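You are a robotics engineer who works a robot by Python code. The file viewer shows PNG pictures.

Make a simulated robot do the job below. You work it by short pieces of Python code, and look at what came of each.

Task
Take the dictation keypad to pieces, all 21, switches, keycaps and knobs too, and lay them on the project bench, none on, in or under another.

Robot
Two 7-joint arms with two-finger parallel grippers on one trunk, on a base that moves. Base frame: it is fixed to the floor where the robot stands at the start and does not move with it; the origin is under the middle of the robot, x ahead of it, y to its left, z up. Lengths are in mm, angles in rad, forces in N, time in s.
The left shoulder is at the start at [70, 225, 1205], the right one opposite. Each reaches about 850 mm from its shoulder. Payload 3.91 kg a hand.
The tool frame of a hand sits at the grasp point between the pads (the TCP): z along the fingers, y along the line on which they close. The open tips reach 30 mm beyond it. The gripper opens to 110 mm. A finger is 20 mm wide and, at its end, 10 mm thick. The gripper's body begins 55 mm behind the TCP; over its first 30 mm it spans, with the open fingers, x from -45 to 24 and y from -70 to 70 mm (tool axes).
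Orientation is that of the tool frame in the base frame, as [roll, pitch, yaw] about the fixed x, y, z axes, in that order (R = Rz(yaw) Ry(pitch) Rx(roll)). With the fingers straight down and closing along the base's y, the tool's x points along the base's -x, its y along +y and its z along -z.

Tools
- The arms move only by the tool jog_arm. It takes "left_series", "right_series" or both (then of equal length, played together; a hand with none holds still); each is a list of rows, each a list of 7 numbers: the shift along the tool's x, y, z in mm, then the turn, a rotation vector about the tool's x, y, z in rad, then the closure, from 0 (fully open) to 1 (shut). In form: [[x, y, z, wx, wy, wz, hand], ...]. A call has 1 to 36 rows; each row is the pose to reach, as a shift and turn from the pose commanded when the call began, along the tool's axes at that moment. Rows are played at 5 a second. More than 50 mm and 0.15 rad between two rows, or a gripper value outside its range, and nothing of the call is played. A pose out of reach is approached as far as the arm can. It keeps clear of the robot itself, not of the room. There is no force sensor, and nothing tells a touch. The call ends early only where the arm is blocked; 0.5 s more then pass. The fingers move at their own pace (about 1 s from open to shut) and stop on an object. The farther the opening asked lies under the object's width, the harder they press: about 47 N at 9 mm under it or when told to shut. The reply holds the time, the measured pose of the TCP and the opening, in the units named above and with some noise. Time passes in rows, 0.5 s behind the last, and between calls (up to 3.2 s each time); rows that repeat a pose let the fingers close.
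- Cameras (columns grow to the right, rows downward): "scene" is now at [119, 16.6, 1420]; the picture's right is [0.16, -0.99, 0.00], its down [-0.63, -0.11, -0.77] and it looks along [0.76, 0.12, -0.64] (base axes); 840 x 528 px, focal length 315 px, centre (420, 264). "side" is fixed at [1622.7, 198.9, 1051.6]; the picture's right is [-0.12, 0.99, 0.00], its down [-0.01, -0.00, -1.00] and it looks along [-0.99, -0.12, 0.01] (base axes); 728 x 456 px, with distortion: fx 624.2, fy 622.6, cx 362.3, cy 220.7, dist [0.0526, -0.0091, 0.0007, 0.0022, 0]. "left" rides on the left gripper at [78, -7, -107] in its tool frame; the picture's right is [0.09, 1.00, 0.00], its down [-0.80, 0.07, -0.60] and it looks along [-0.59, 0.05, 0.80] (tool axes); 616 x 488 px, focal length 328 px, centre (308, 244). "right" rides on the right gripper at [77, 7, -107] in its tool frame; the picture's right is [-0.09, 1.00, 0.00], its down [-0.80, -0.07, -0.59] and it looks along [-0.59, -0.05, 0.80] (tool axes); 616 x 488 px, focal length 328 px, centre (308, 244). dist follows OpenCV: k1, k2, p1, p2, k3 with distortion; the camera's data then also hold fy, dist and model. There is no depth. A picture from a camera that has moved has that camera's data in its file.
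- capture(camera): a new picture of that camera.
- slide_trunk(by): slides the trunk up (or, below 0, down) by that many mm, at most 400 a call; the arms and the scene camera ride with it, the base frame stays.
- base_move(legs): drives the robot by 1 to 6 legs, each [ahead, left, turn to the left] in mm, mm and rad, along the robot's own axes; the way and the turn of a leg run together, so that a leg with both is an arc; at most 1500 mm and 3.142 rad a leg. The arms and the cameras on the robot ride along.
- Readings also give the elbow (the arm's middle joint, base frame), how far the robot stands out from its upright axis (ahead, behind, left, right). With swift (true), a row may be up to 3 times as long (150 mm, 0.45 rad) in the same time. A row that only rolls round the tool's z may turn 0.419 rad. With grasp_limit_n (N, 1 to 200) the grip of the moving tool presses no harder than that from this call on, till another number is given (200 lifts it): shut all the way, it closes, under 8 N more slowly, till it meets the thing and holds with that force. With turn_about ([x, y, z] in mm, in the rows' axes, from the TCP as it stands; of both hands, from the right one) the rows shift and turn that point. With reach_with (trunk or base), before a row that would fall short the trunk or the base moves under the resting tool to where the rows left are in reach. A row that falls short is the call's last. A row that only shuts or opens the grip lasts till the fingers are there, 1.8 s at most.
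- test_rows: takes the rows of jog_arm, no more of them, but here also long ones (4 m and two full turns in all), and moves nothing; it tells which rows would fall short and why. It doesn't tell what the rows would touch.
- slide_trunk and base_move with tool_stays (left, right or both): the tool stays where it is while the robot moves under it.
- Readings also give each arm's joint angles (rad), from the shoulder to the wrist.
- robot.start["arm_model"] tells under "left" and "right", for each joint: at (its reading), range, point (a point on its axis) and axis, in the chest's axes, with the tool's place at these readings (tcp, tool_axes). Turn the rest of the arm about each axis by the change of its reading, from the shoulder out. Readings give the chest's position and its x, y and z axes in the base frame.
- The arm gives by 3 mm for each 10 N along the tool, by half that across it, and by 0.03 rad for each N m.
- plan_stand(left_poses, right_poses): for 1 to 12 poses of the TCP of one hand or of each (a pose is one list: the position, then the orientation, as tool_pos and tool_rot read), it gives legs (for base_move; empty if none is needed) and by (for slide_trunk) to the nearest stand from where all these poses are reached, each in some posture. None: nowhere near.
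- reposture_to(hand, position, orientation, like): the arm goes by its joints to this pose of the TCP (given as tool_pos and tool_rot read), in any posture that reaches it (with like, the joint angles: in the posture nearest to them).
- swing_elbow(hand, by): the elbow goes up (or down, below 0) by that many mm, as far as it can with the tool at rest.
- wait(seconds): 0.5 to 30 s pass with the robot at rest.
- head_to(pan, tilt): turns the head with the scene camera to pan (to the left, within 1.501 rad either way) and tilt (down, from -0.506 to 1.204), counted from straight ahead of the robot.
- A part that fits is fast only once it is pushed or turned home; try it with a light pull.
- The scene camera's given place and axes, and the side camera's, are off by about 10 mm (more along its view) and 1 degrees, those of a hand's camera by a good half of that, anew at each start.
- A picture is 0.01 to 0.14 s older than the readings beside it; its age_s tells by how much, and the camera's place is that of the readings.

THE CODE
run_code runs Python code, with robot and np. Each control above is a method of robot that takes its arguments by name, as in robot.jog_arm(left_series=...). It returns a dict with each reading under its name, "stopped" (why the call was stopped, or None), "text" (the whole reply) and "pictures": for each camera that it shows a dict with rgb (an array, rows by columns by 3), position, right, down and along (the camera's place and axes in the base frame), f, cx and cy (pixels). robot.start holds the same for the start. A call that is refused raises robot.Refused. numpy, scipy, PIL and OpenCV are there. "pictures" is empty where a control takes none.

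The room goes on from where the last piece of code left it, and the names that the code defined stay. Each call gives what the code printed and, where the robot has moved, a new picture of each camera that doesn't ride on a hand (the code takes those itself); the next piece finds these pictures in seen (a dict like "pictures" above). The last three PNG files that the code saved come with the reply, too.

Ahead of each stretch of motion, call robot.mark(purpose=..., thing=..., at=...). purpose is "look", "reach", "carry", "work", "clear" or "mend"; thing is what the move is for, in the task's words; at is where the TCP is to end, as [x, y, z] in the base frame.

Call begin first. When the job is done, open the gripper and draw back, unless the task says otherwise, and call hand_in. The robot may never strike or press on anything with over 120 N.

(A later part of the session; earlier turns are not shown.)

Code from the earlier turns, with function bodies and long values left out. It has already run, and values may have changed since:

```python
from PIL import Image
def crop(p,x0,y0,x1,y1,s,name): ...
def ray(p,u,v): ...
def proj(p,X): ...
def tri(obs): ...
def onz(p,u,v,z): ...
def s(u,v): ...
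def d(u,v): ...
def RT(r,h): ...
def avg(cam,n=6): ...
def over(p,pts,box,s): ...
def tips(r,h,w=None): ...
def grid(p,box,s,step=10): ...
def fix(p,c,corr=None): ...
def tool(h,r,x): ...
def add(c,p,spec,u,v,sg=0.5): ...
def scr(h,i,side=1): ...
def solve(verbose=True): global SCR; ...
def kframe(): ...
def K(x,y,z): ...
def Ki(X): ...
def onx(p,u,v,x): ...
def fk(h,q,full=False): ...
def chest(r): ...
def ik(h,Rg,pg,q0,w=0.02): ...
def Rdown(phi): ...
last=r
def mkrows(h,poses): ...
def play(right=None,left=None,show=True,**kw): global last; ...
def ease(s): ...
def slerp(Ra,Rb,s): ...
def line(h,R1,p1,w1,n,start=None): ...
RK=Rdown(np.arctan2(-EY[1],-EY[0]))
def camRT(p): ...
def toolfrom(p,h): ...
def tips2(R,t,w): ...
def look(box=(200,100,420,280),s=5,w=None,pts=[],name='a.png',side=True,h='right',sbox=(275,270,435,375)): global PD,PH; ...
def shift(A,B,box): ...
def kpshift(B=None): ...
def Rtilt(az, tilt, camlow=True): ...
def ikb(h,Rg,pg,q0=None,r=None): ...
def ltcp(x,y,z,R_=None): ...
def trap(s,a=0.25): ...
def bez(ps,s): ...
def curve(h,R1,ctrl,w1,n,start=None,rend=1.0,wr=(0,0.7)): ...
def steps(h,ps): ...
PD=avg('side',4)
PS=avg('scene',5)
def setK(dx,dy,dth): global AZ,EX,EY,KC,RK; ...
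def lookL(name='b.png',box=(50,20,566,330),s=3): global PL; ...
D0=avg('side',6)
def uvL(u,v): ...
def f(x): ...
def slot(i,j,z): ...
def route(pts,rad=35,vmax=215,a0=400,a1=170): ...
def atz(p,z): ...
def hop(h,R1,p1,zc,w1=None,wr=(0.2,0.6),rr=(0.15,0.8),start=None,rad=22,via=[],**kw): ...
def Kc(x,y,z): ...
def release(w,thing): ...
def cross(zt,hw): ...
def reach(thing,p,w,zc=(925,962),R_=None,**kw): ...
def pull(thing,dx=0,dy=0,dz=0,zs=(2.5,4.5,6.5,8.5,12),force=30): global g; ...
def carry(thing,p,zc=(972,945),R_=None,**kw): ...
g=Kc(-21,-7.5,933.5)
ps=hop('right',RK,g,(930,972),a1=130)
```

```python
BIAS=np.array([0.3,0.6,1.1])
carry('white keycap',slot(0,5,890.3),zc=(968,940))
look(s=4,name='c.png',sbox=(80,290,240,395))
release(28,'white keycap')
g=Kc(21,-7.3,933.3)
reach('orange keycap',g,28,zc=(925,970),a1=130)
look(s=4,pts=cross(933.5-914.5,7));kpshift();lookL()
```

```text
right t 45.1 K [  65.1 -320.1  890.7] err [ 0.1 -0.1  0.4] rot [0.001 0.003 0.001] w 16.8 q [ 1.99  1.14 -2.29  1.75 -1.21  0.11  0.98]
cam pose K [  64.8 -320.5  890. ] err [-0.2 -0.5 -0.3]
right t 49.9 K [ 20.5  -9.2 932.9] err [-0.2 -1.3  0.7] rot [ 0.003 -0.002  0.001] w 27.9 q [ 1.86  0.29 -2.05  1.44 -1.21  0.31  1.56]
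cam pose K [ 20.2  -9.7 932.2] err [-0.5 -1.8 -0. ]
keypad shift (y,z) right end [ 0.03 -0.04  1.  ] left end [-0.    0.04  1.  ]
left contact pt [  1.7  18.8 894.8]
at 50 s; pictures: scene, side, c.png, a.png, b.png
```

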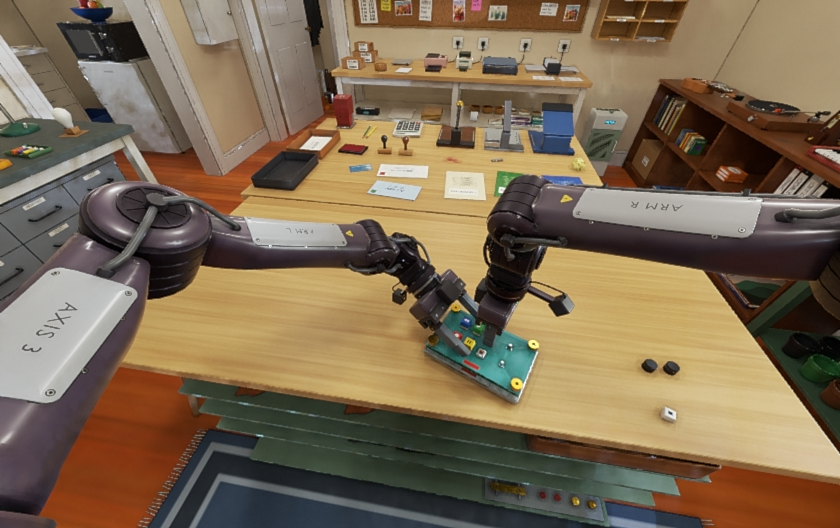

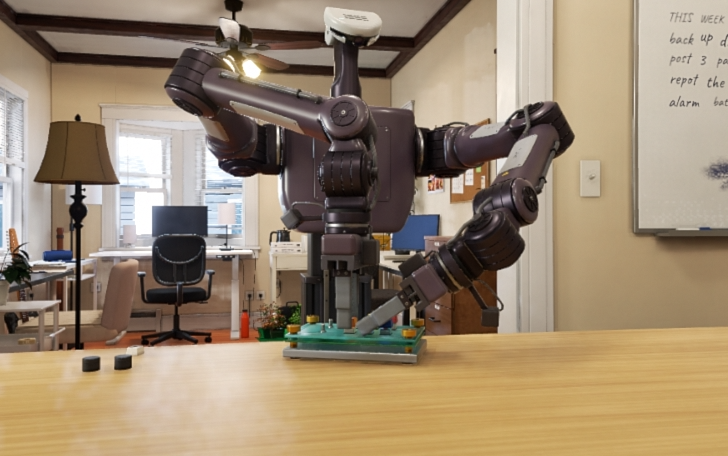

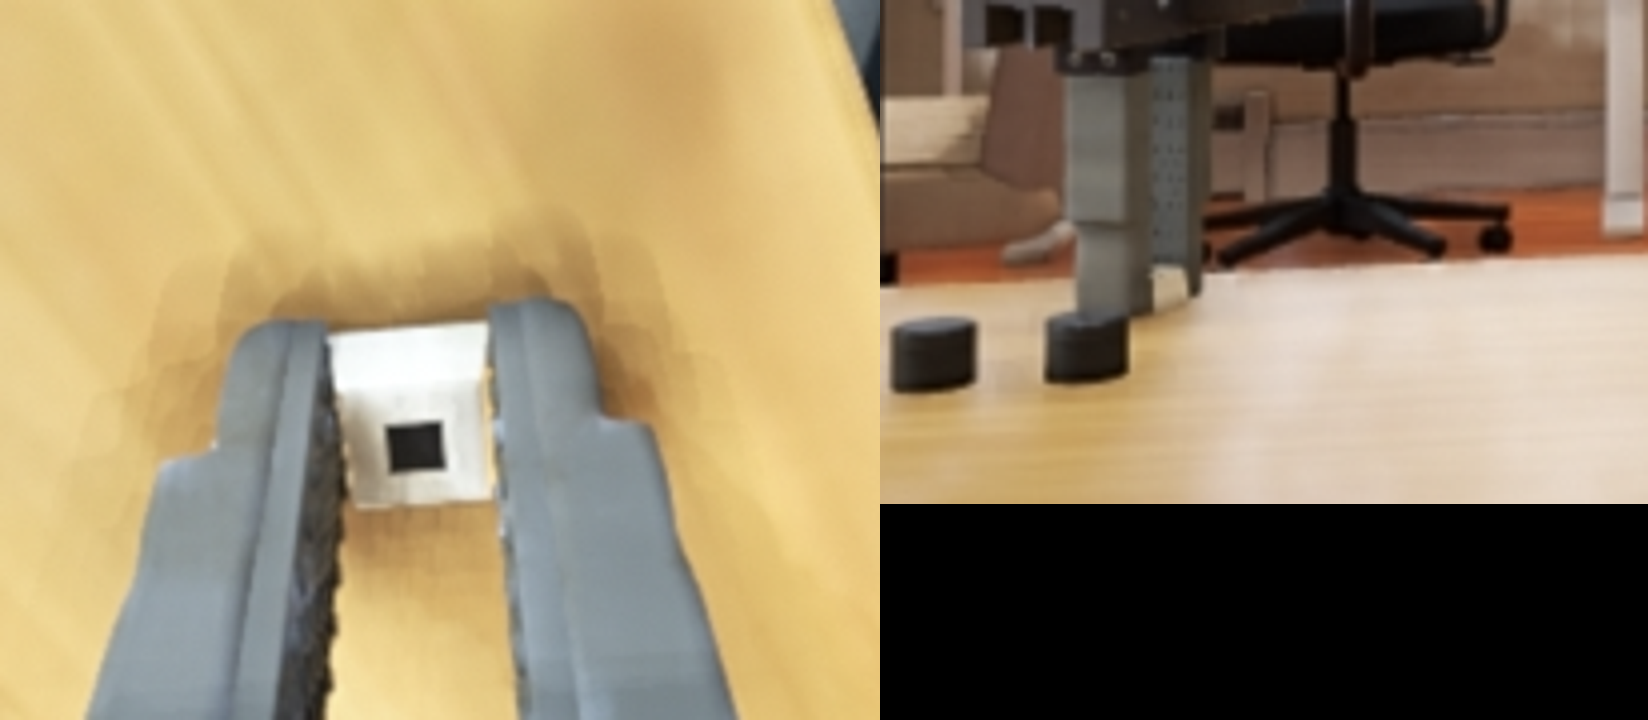

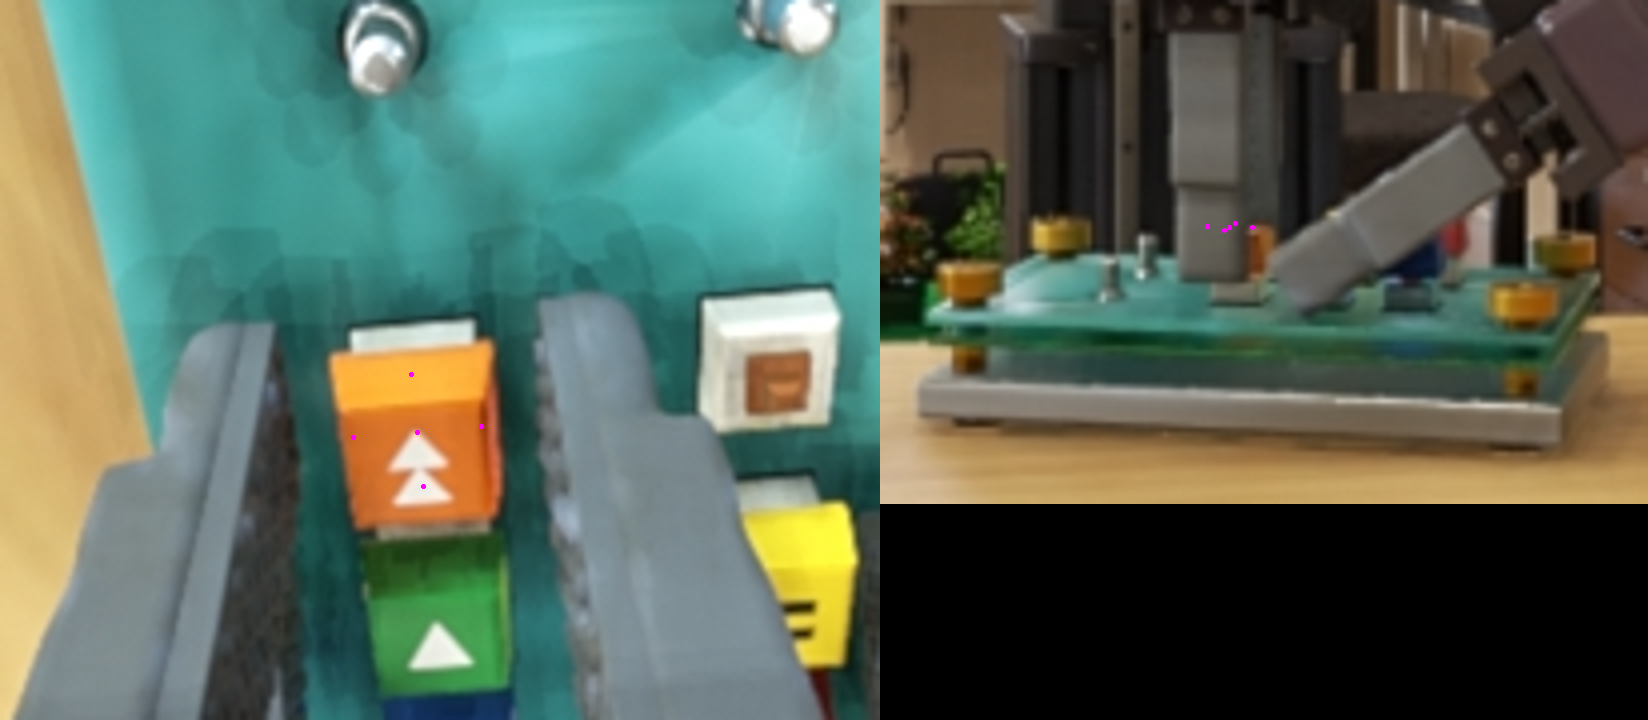

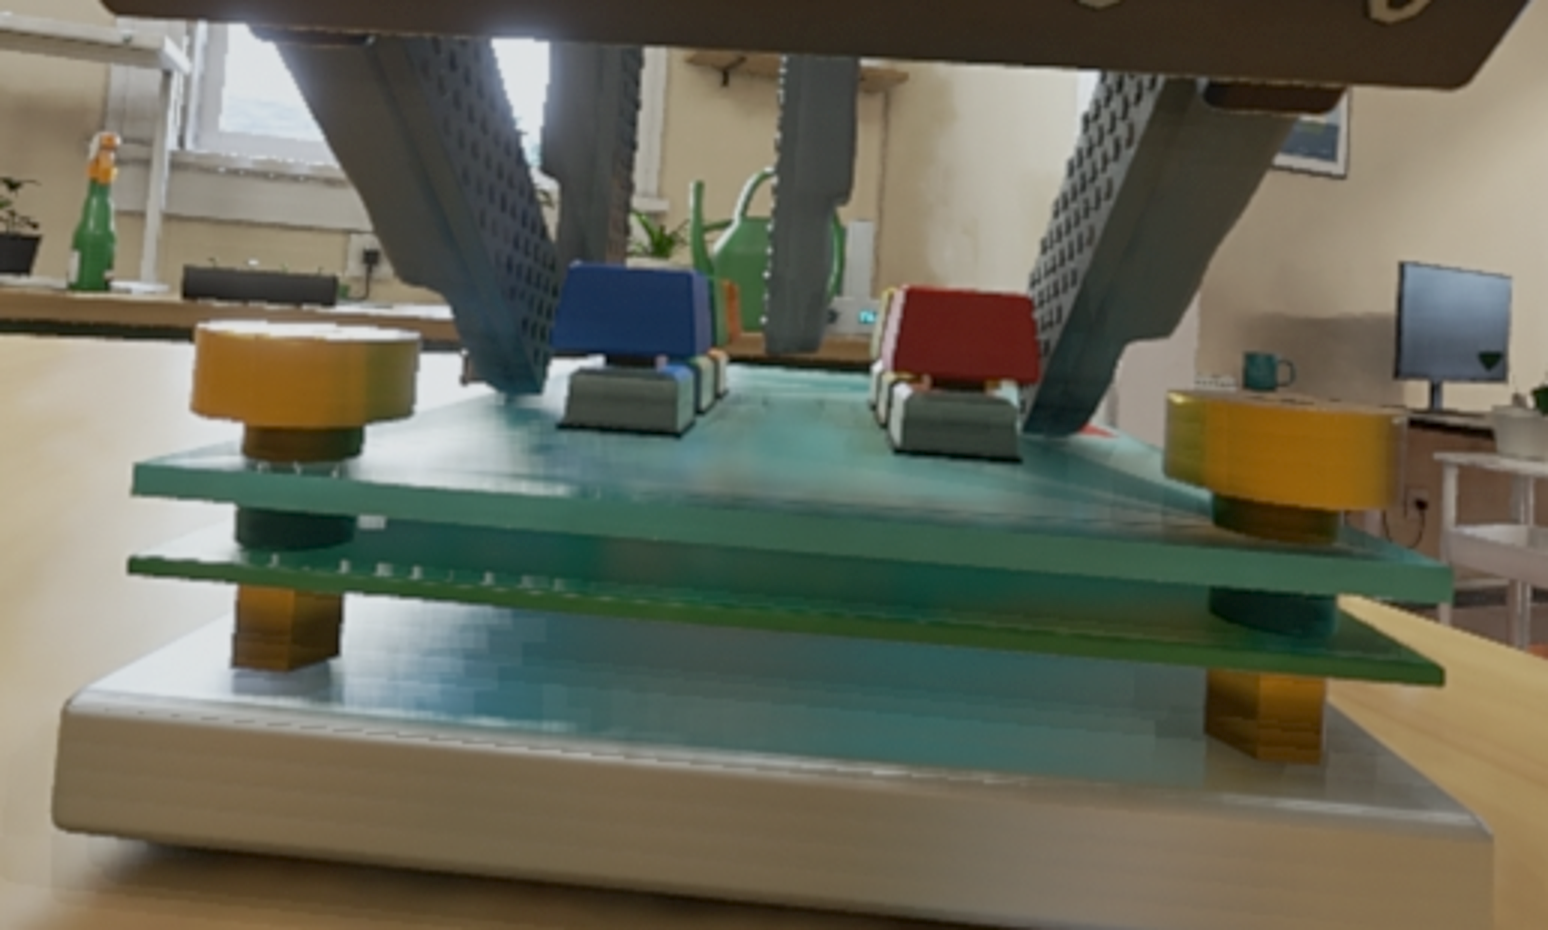

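```python
def check(lo,hi):
    global PD
    PD=avg('side',3);a=shift(D0,PD,(279,343,305,362));b=shift(D0,PD,(398,347,430,367));w=last['right_width']
    print('w',w,'keypad',a,b)
    assert lo<w<hi and abs(a[1])<0.7 and abs(b[1])<0.7
pull('orange keycap',zs=(2.5,4.5,6.5,9,13));check(16,18)
look(s=4,name='c.png')
carry('orange keycap',slot(0,4,890.0),zc=(968,940))
release(25,'orange keycap')
BIAS=np.array([0.3,-0.3,0.8])
g=Kc(21,-7.0,925.2)
reach('switch under the orange keycap',g,25,zc=(925,962),a1=130)
look(s=4,pts=cross(925.2-901.1,7));kpshift();lookL()
```

```text
right t 52.8 K [ 18.5  -7.5 945.7] err [-2.2  0.4  0.5] rot [ 0.003 -0.002  0.001] w 16.7 q [ 1.89  0.28 -2.05  1.46 -1.21  0.34  1.57]
w 16.7 keypad [ 0.02 -0.04  1.  ] [-0.03  0.04  1.  ]
cam pose K [ 20.6  -7.6 945.7] err [-0.1  0.3  0.5]
right t 56.3 K [  46.7 -282.7  891. ] err [-2.3  1.3  1. ] rot [0.003 0.    0.001] w 16.7 q [ 1.95  1.08 -2.25  1.81 -1.19  0.09  1.1 ]
right t 61.0 K [ 19.7  -6.5 924.5] err [-1.   0.2  0.1] rot [0.003 0.    0.001] w 24.9 q [ 1.85  0.27 -2.07  1.43 -1.18  0.32  1.57]
cam pose K [ 19.8  -6.  925.5] err [-0.9  0.7  1.1]
keypad shift (y,z) right end [ 0.04 -0.04  1.  ] left end [-0.03  0.01  1.  ]
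left contact pt [  1.6  18.8 894.9]
at 61 s; pictures: scene, side, c.png, a.png, b.png
```

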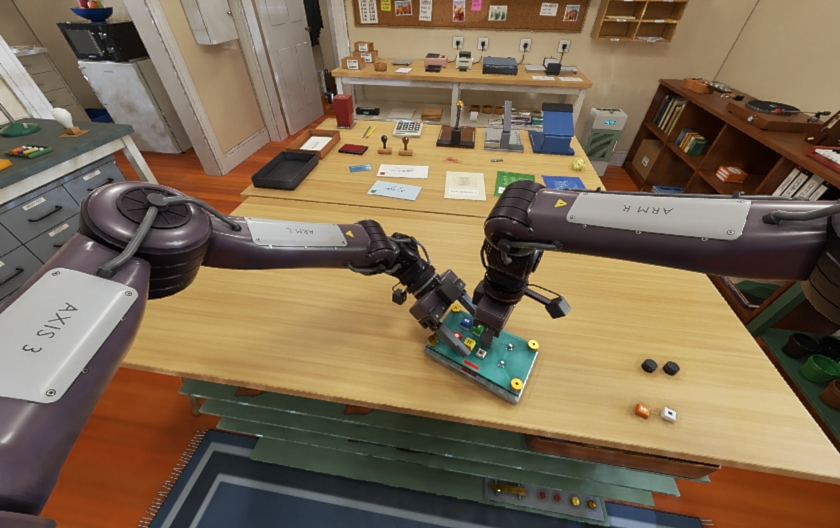

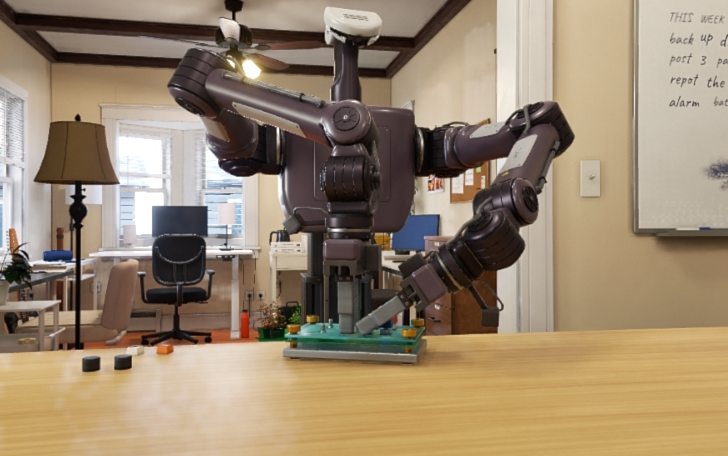

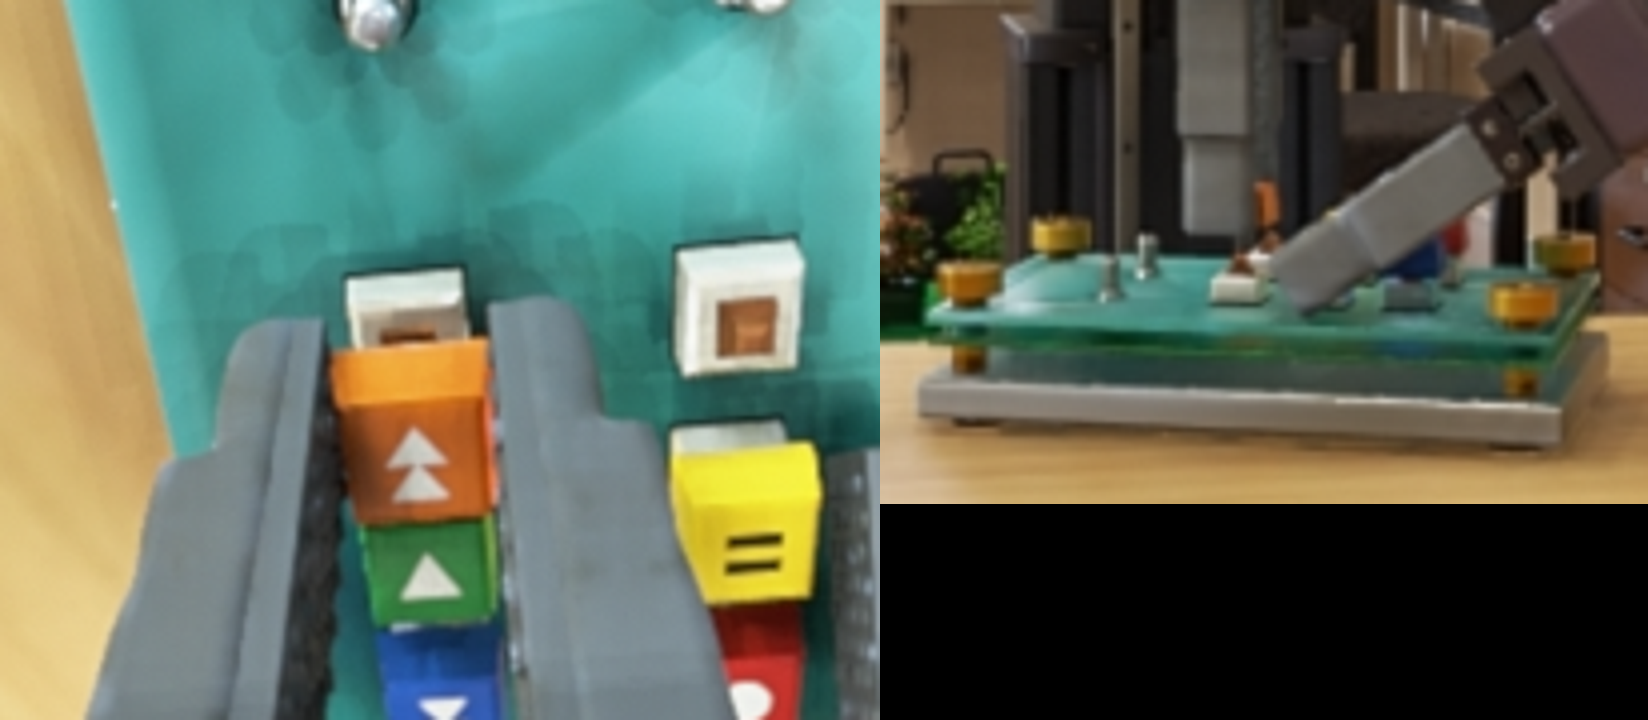

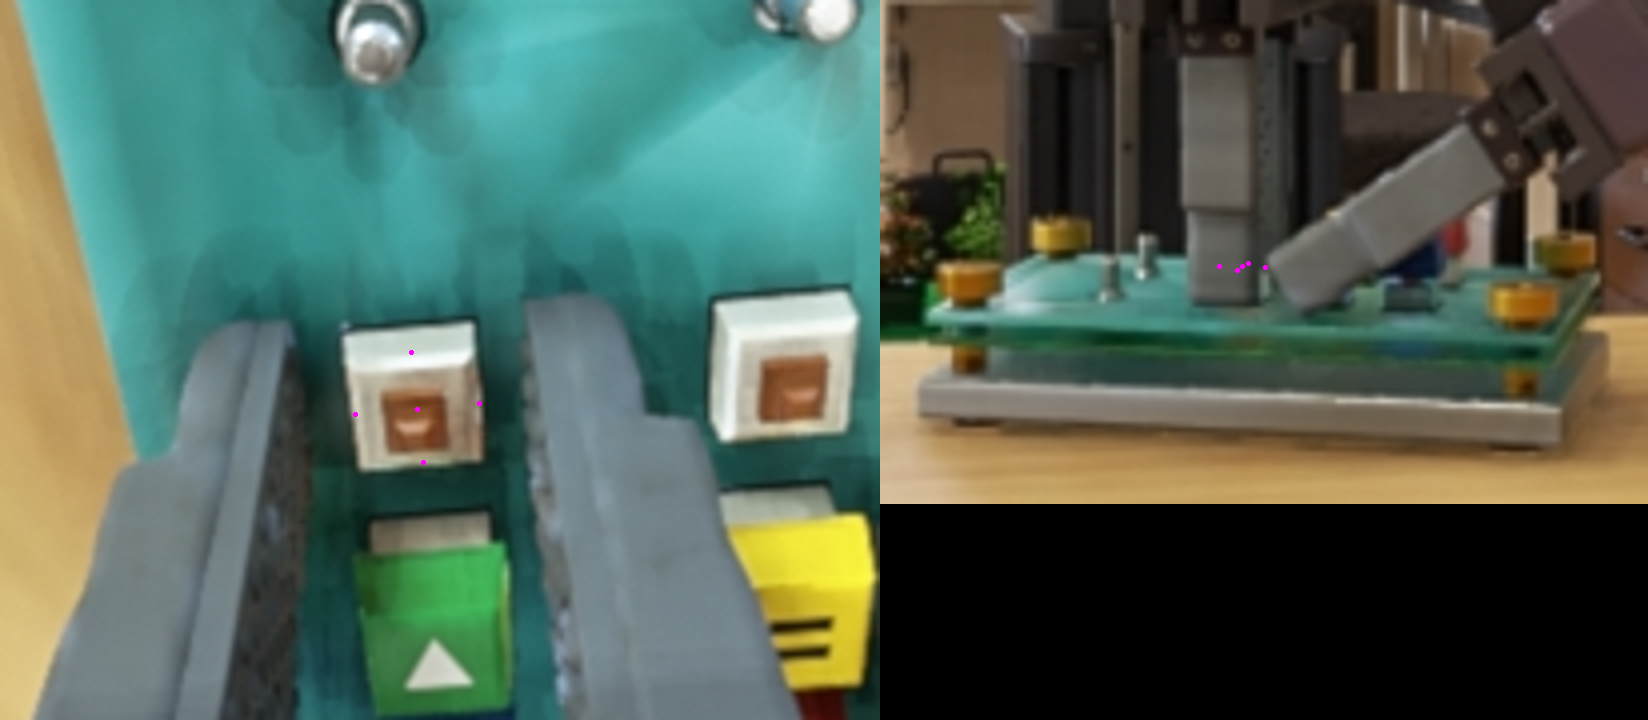

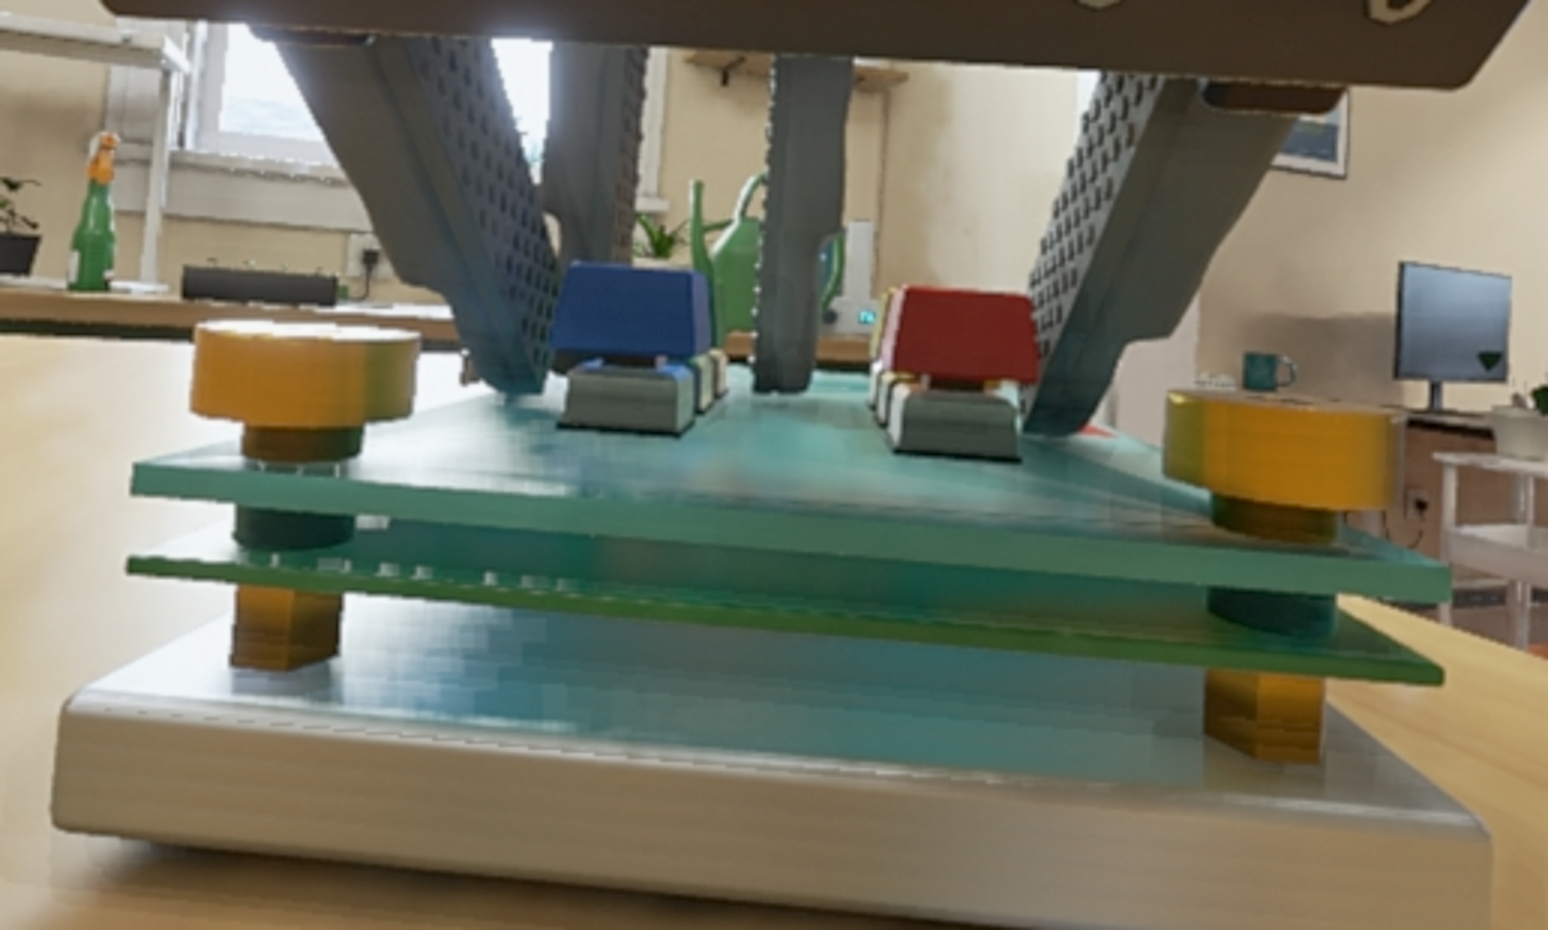

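```python
pull('switch under the orange keycap',zs=(2.5,4.5,6.5,8.5,11),force=40)
look(s=4,pts=cross(925.2-901.1,7));kpshift();lookL()
```

```text
right t 63.1 K [ 20.4  -5.7 936.8] err [-0.3  1.   1.4] rot [0.005 0.001 0.003] w 13.1 q [ 1.87  0.27 -2.06  1.44 -1.2   0.34  1.57]
cam pose K [ 21.2  -4.6 937.3] err [0.5 2.1 1.9]
keypad shift (y,z) right end [ 0.01 -0.03  1.  ] left end [-0.01  0.04  1.  ]
left contact pt [  1.6  18.7 894.8]
at 63 s; pictures: scene, side, a.png, b.png
```

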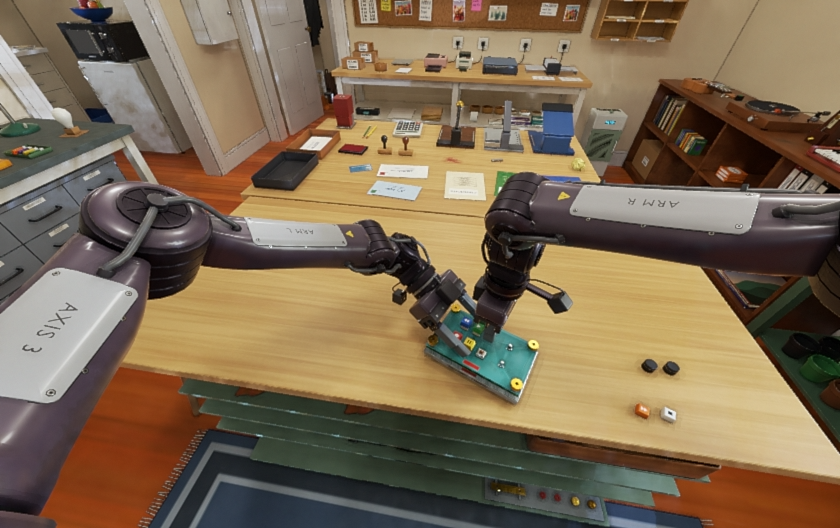

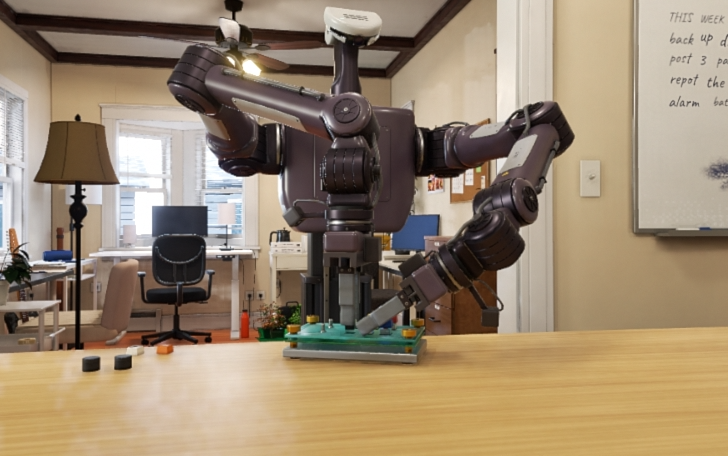

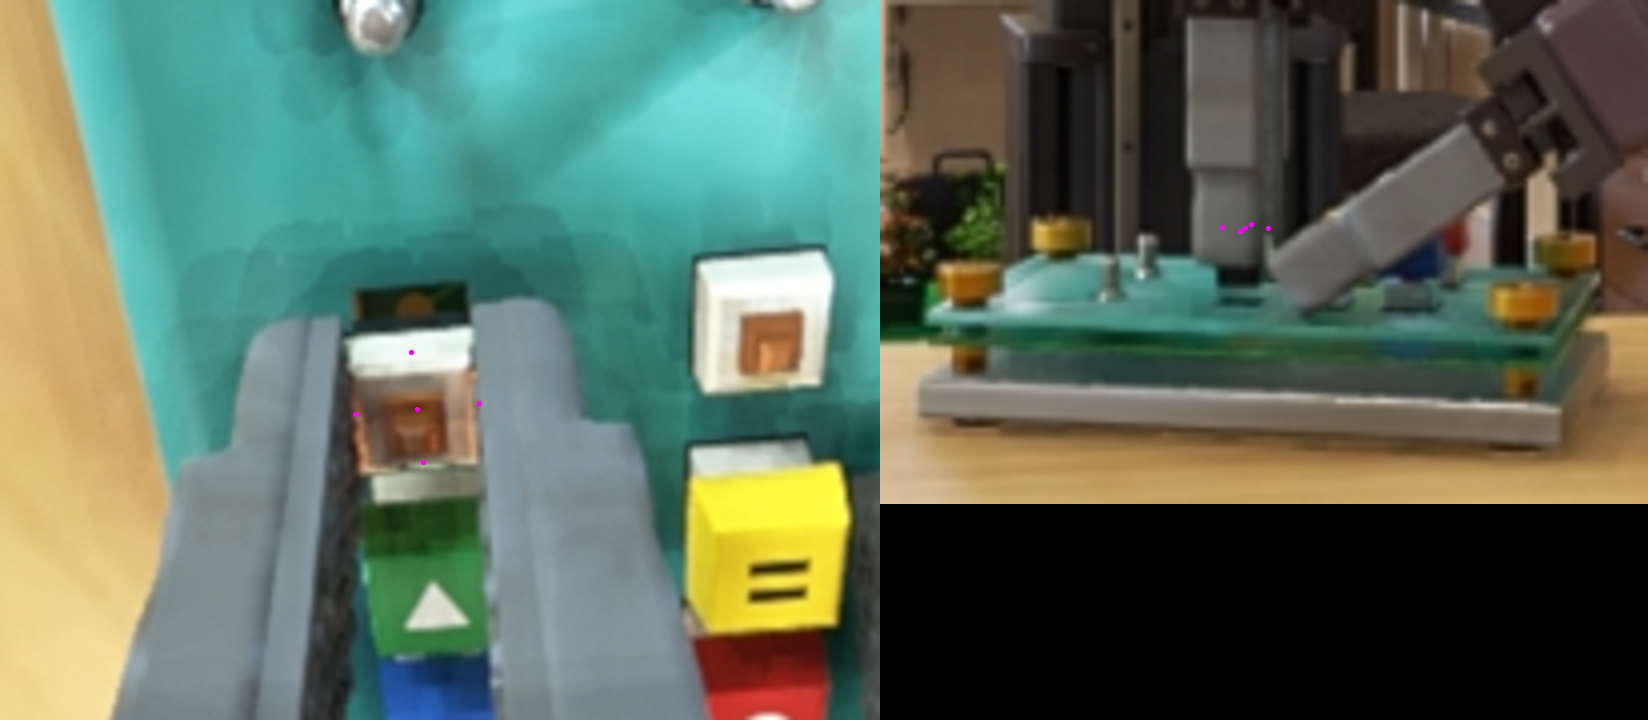

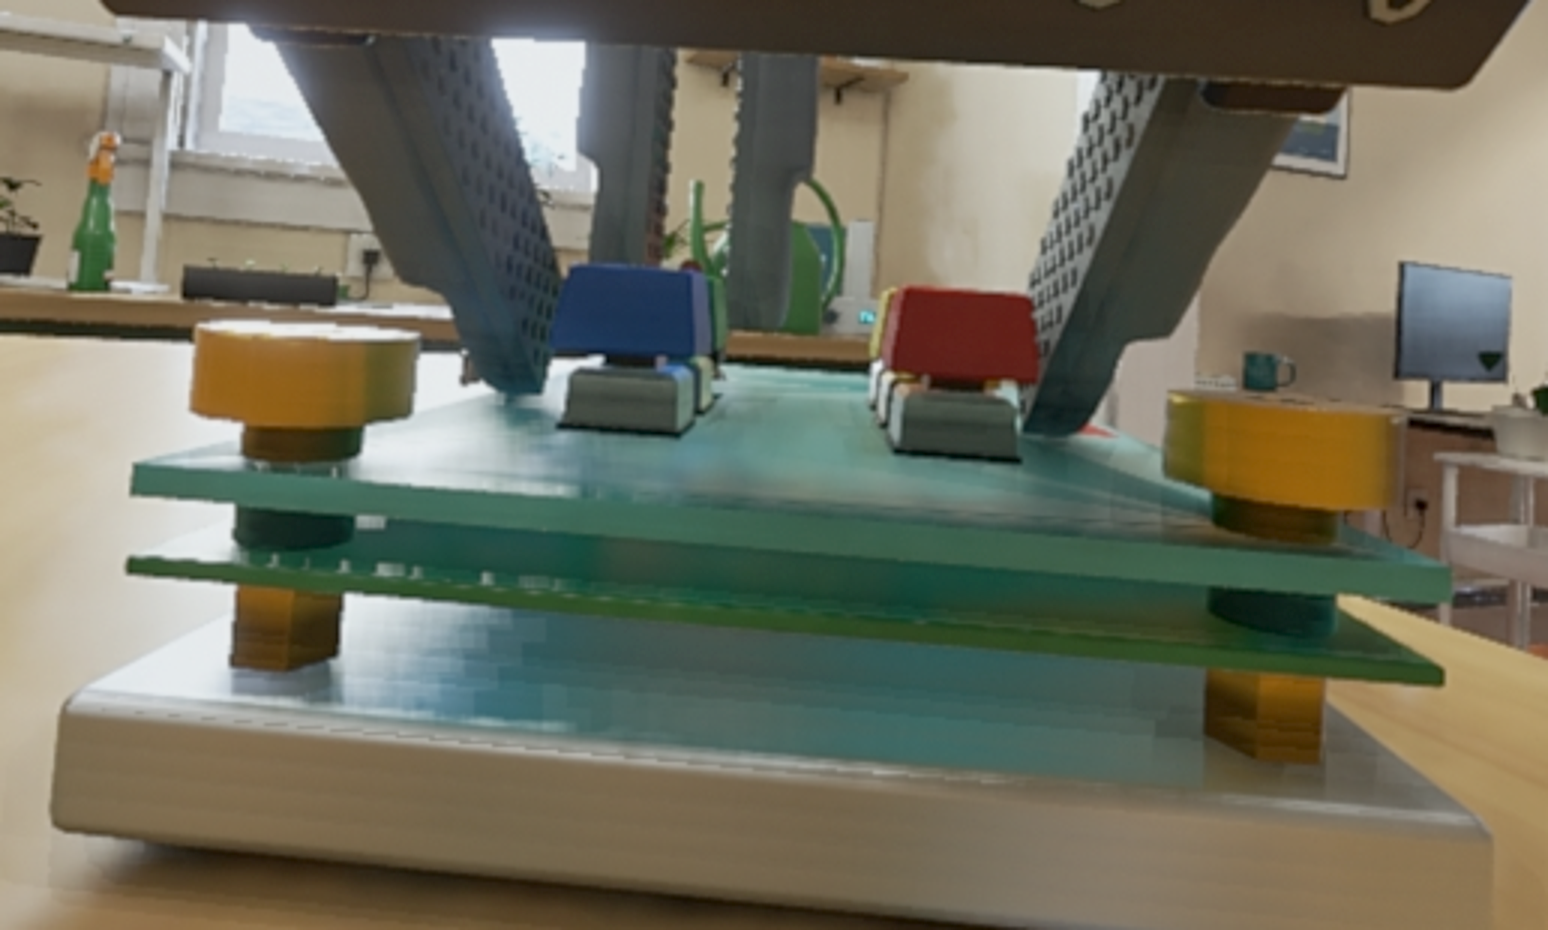

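```python
PD=avg('side',10);im=grid(PD,(325,305,375,345),24);Image.fromarray((255*(np.array(im)/255)**0.7).astype(np.uint8)).save('a.png')
```

```text
at 63 s; pictures: a.png
```

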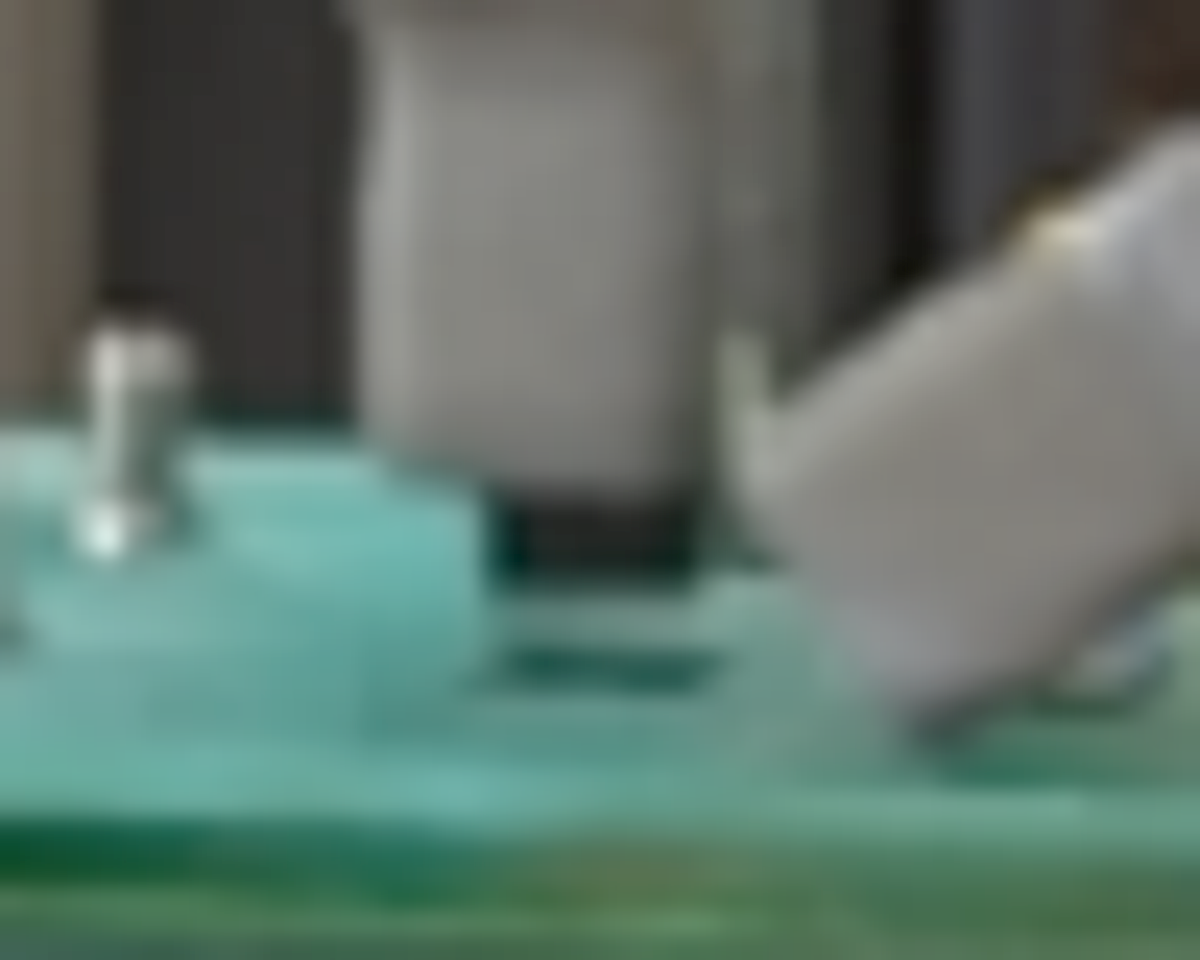

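```python
carry('switch',slot(1,5,896.0),zc=(970,945))
look(s=4,name='c.png',sbox=(60,290,220,395))
release(24,'switch')
BIAS=np.array([0.2,0,0.8])
g=Kc(-21,-7.0,925.2)
reach('switch under the white keycap',g,24,zc=(930,962),a1=130)
look(s=4,pts=cross(925.2-901.1,7));kpshift()
```

```text
right t 66.9 K [ 113.1 -319.1  897.5] err [-1.9  0.9  1.5] rot [0.005 0.001 0.003] w 13.1 q [ 1.94  1.03 -2.26  1.54 -1.2   0.2   0.9 ]
cam pose K [ 113.8 -318.1  898.1] err [-1.2  1.9  2.1]
right t 71.7 K [-21.4  -7.3 925.4] err [-0.2 -0.3  1. ] rot [ 0.003 -0.001  0.001] w 24.2 q [ 1.83  0.3  -2.    1.58 -1.22  0.24  1.68]
cam pose K [-21.   -8.3 924.9] err [ 0.2 -1.3  0.5]
keypad shift (y,z) right end [ 0.   -0.02  1.  ] left end [0.03 0.01 1.  ]
at 72 s; pictures: scene, side, c.png, a.png
```

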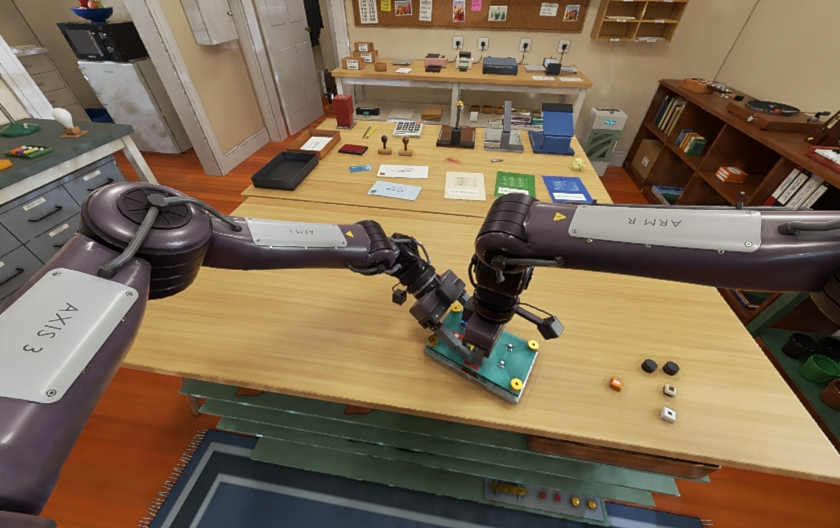

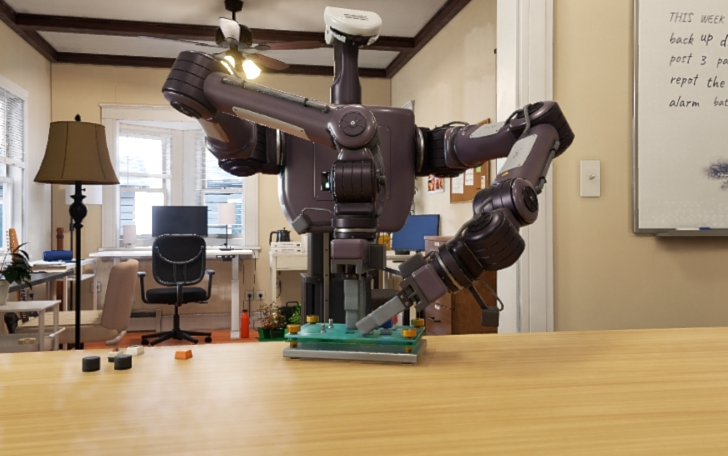

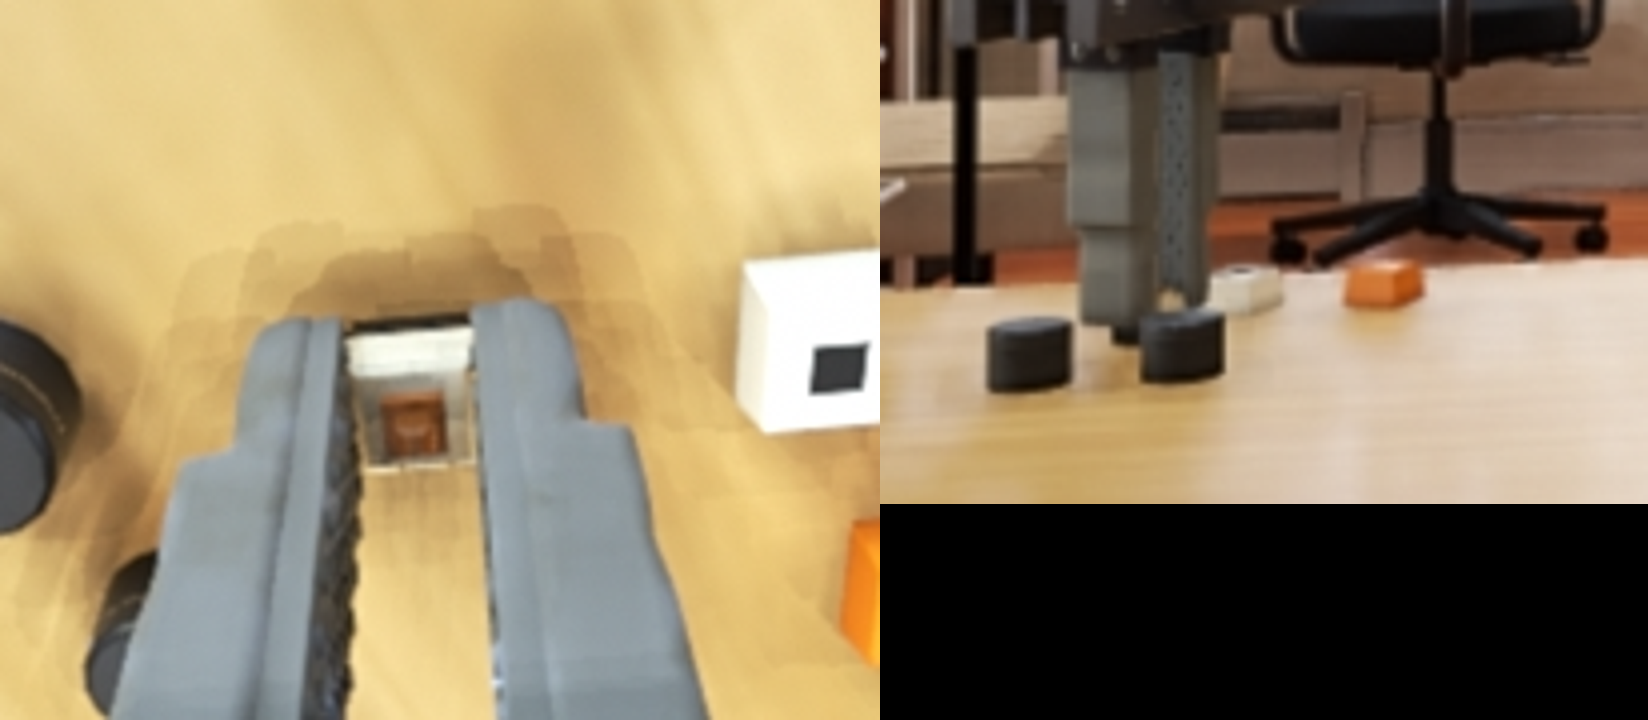

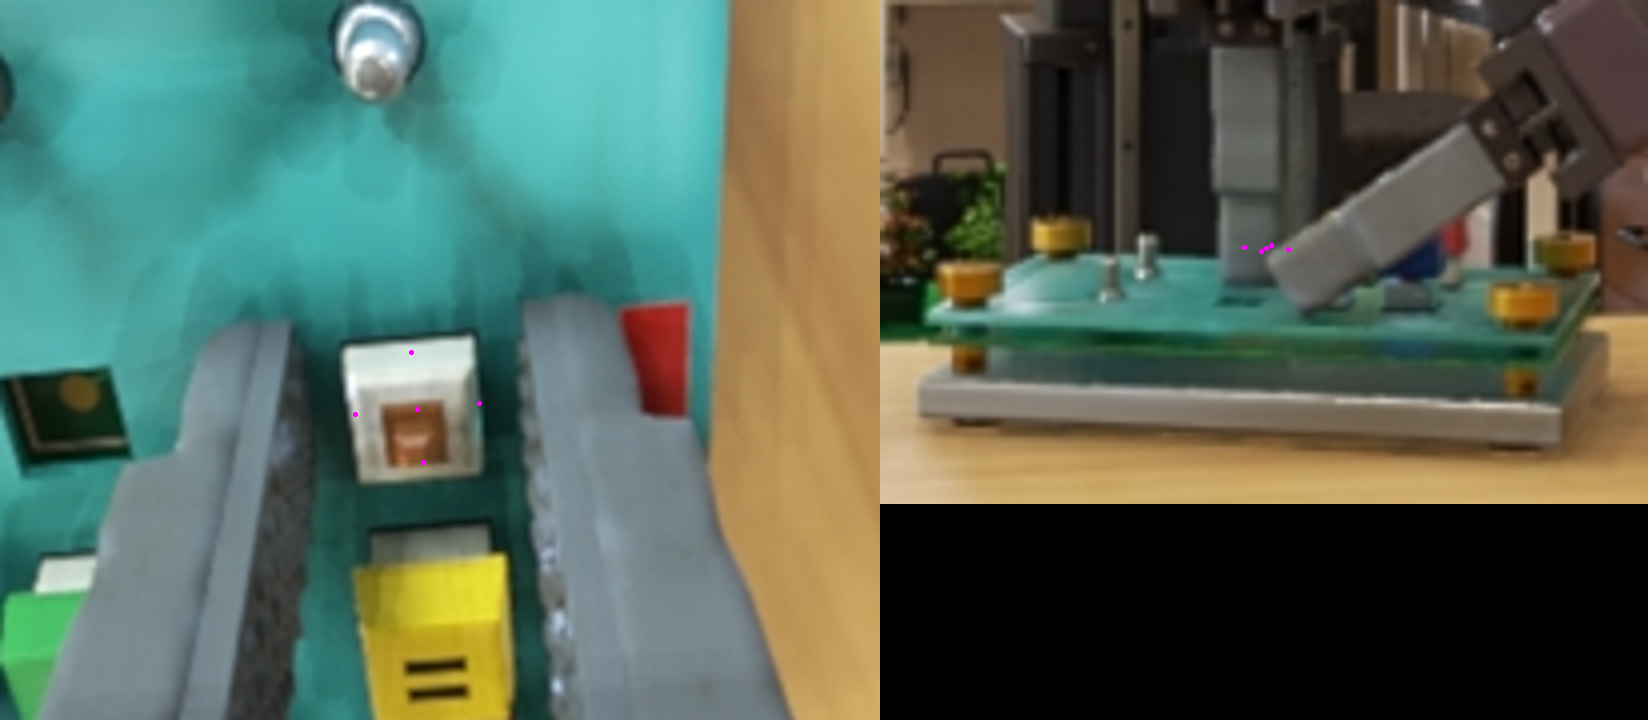

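```python
def layout(name='b.png',box=(520,320,720,450),s=7):
    global PS
    PS=avg('scene',4);over(fix(PS,'scene'),[slot(i,j,861) for i in range(3) for j in range(6)],box,s).save(name)
layout()
print(Ki(onz(fix(PS,'scene'),616,384,868)),Ki(onz(fix(PS,'scene'),642,411,868)))
grid(avg('side',6),(70,335,230,385),9).save('a.png')
```

```text
[  74.135 -234.001  868.   ] [  45.487 -278.448  868.   ]
at 72 s; pictures: b.png, a.png
```

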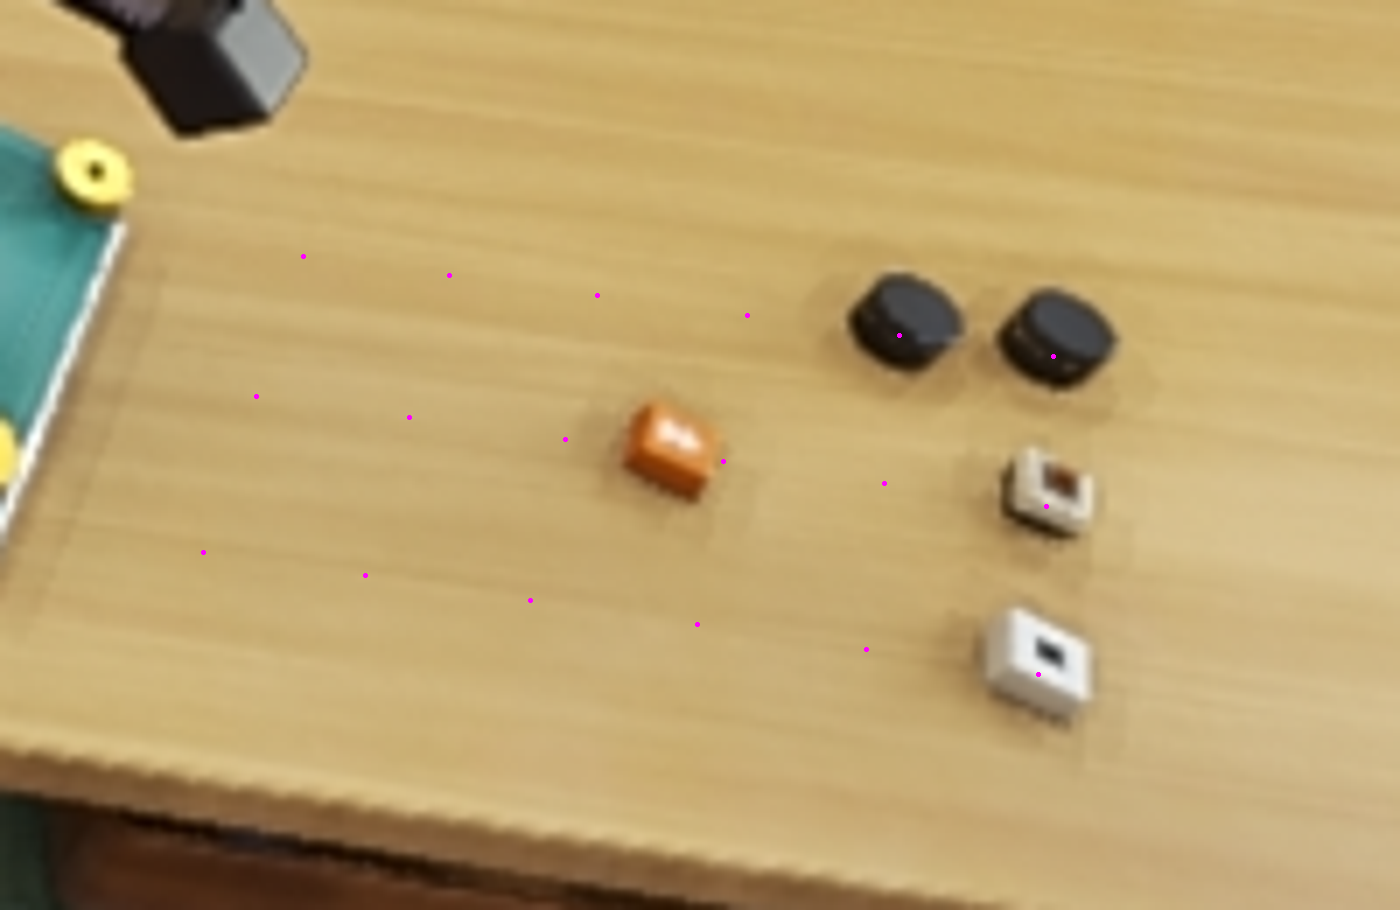

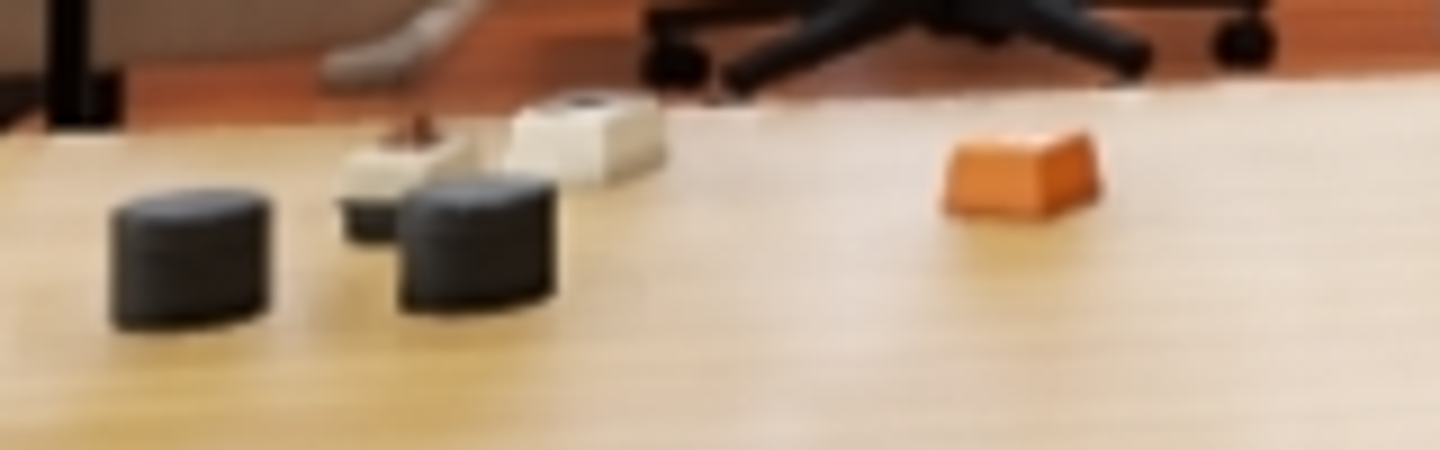

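```python
pull('switch under the white keycap',zs=(2,4,5.5),force=40)
look(s=4,pts=cross(925.2-901.1,7));kpshift()
```

```text
right t 73.4 K [-23.9  -6.9 931.6] err [-2.7  0.1  1.7] rot [ 0.003 -0.001  0.001] w 13.2 q [ 1.87  0.3  -2.02  1.6  -1.21  0.27  1.7 ]
cam pose K [-22.5  -7.2 930.6] err [-1.3 -0.2  0.7]
keypad shift (y,z) right end [-0.07 -0.07  1.  ] left end [0.02 0.   1.  ]
at 73 s; pictures: scene, side, a.png
```

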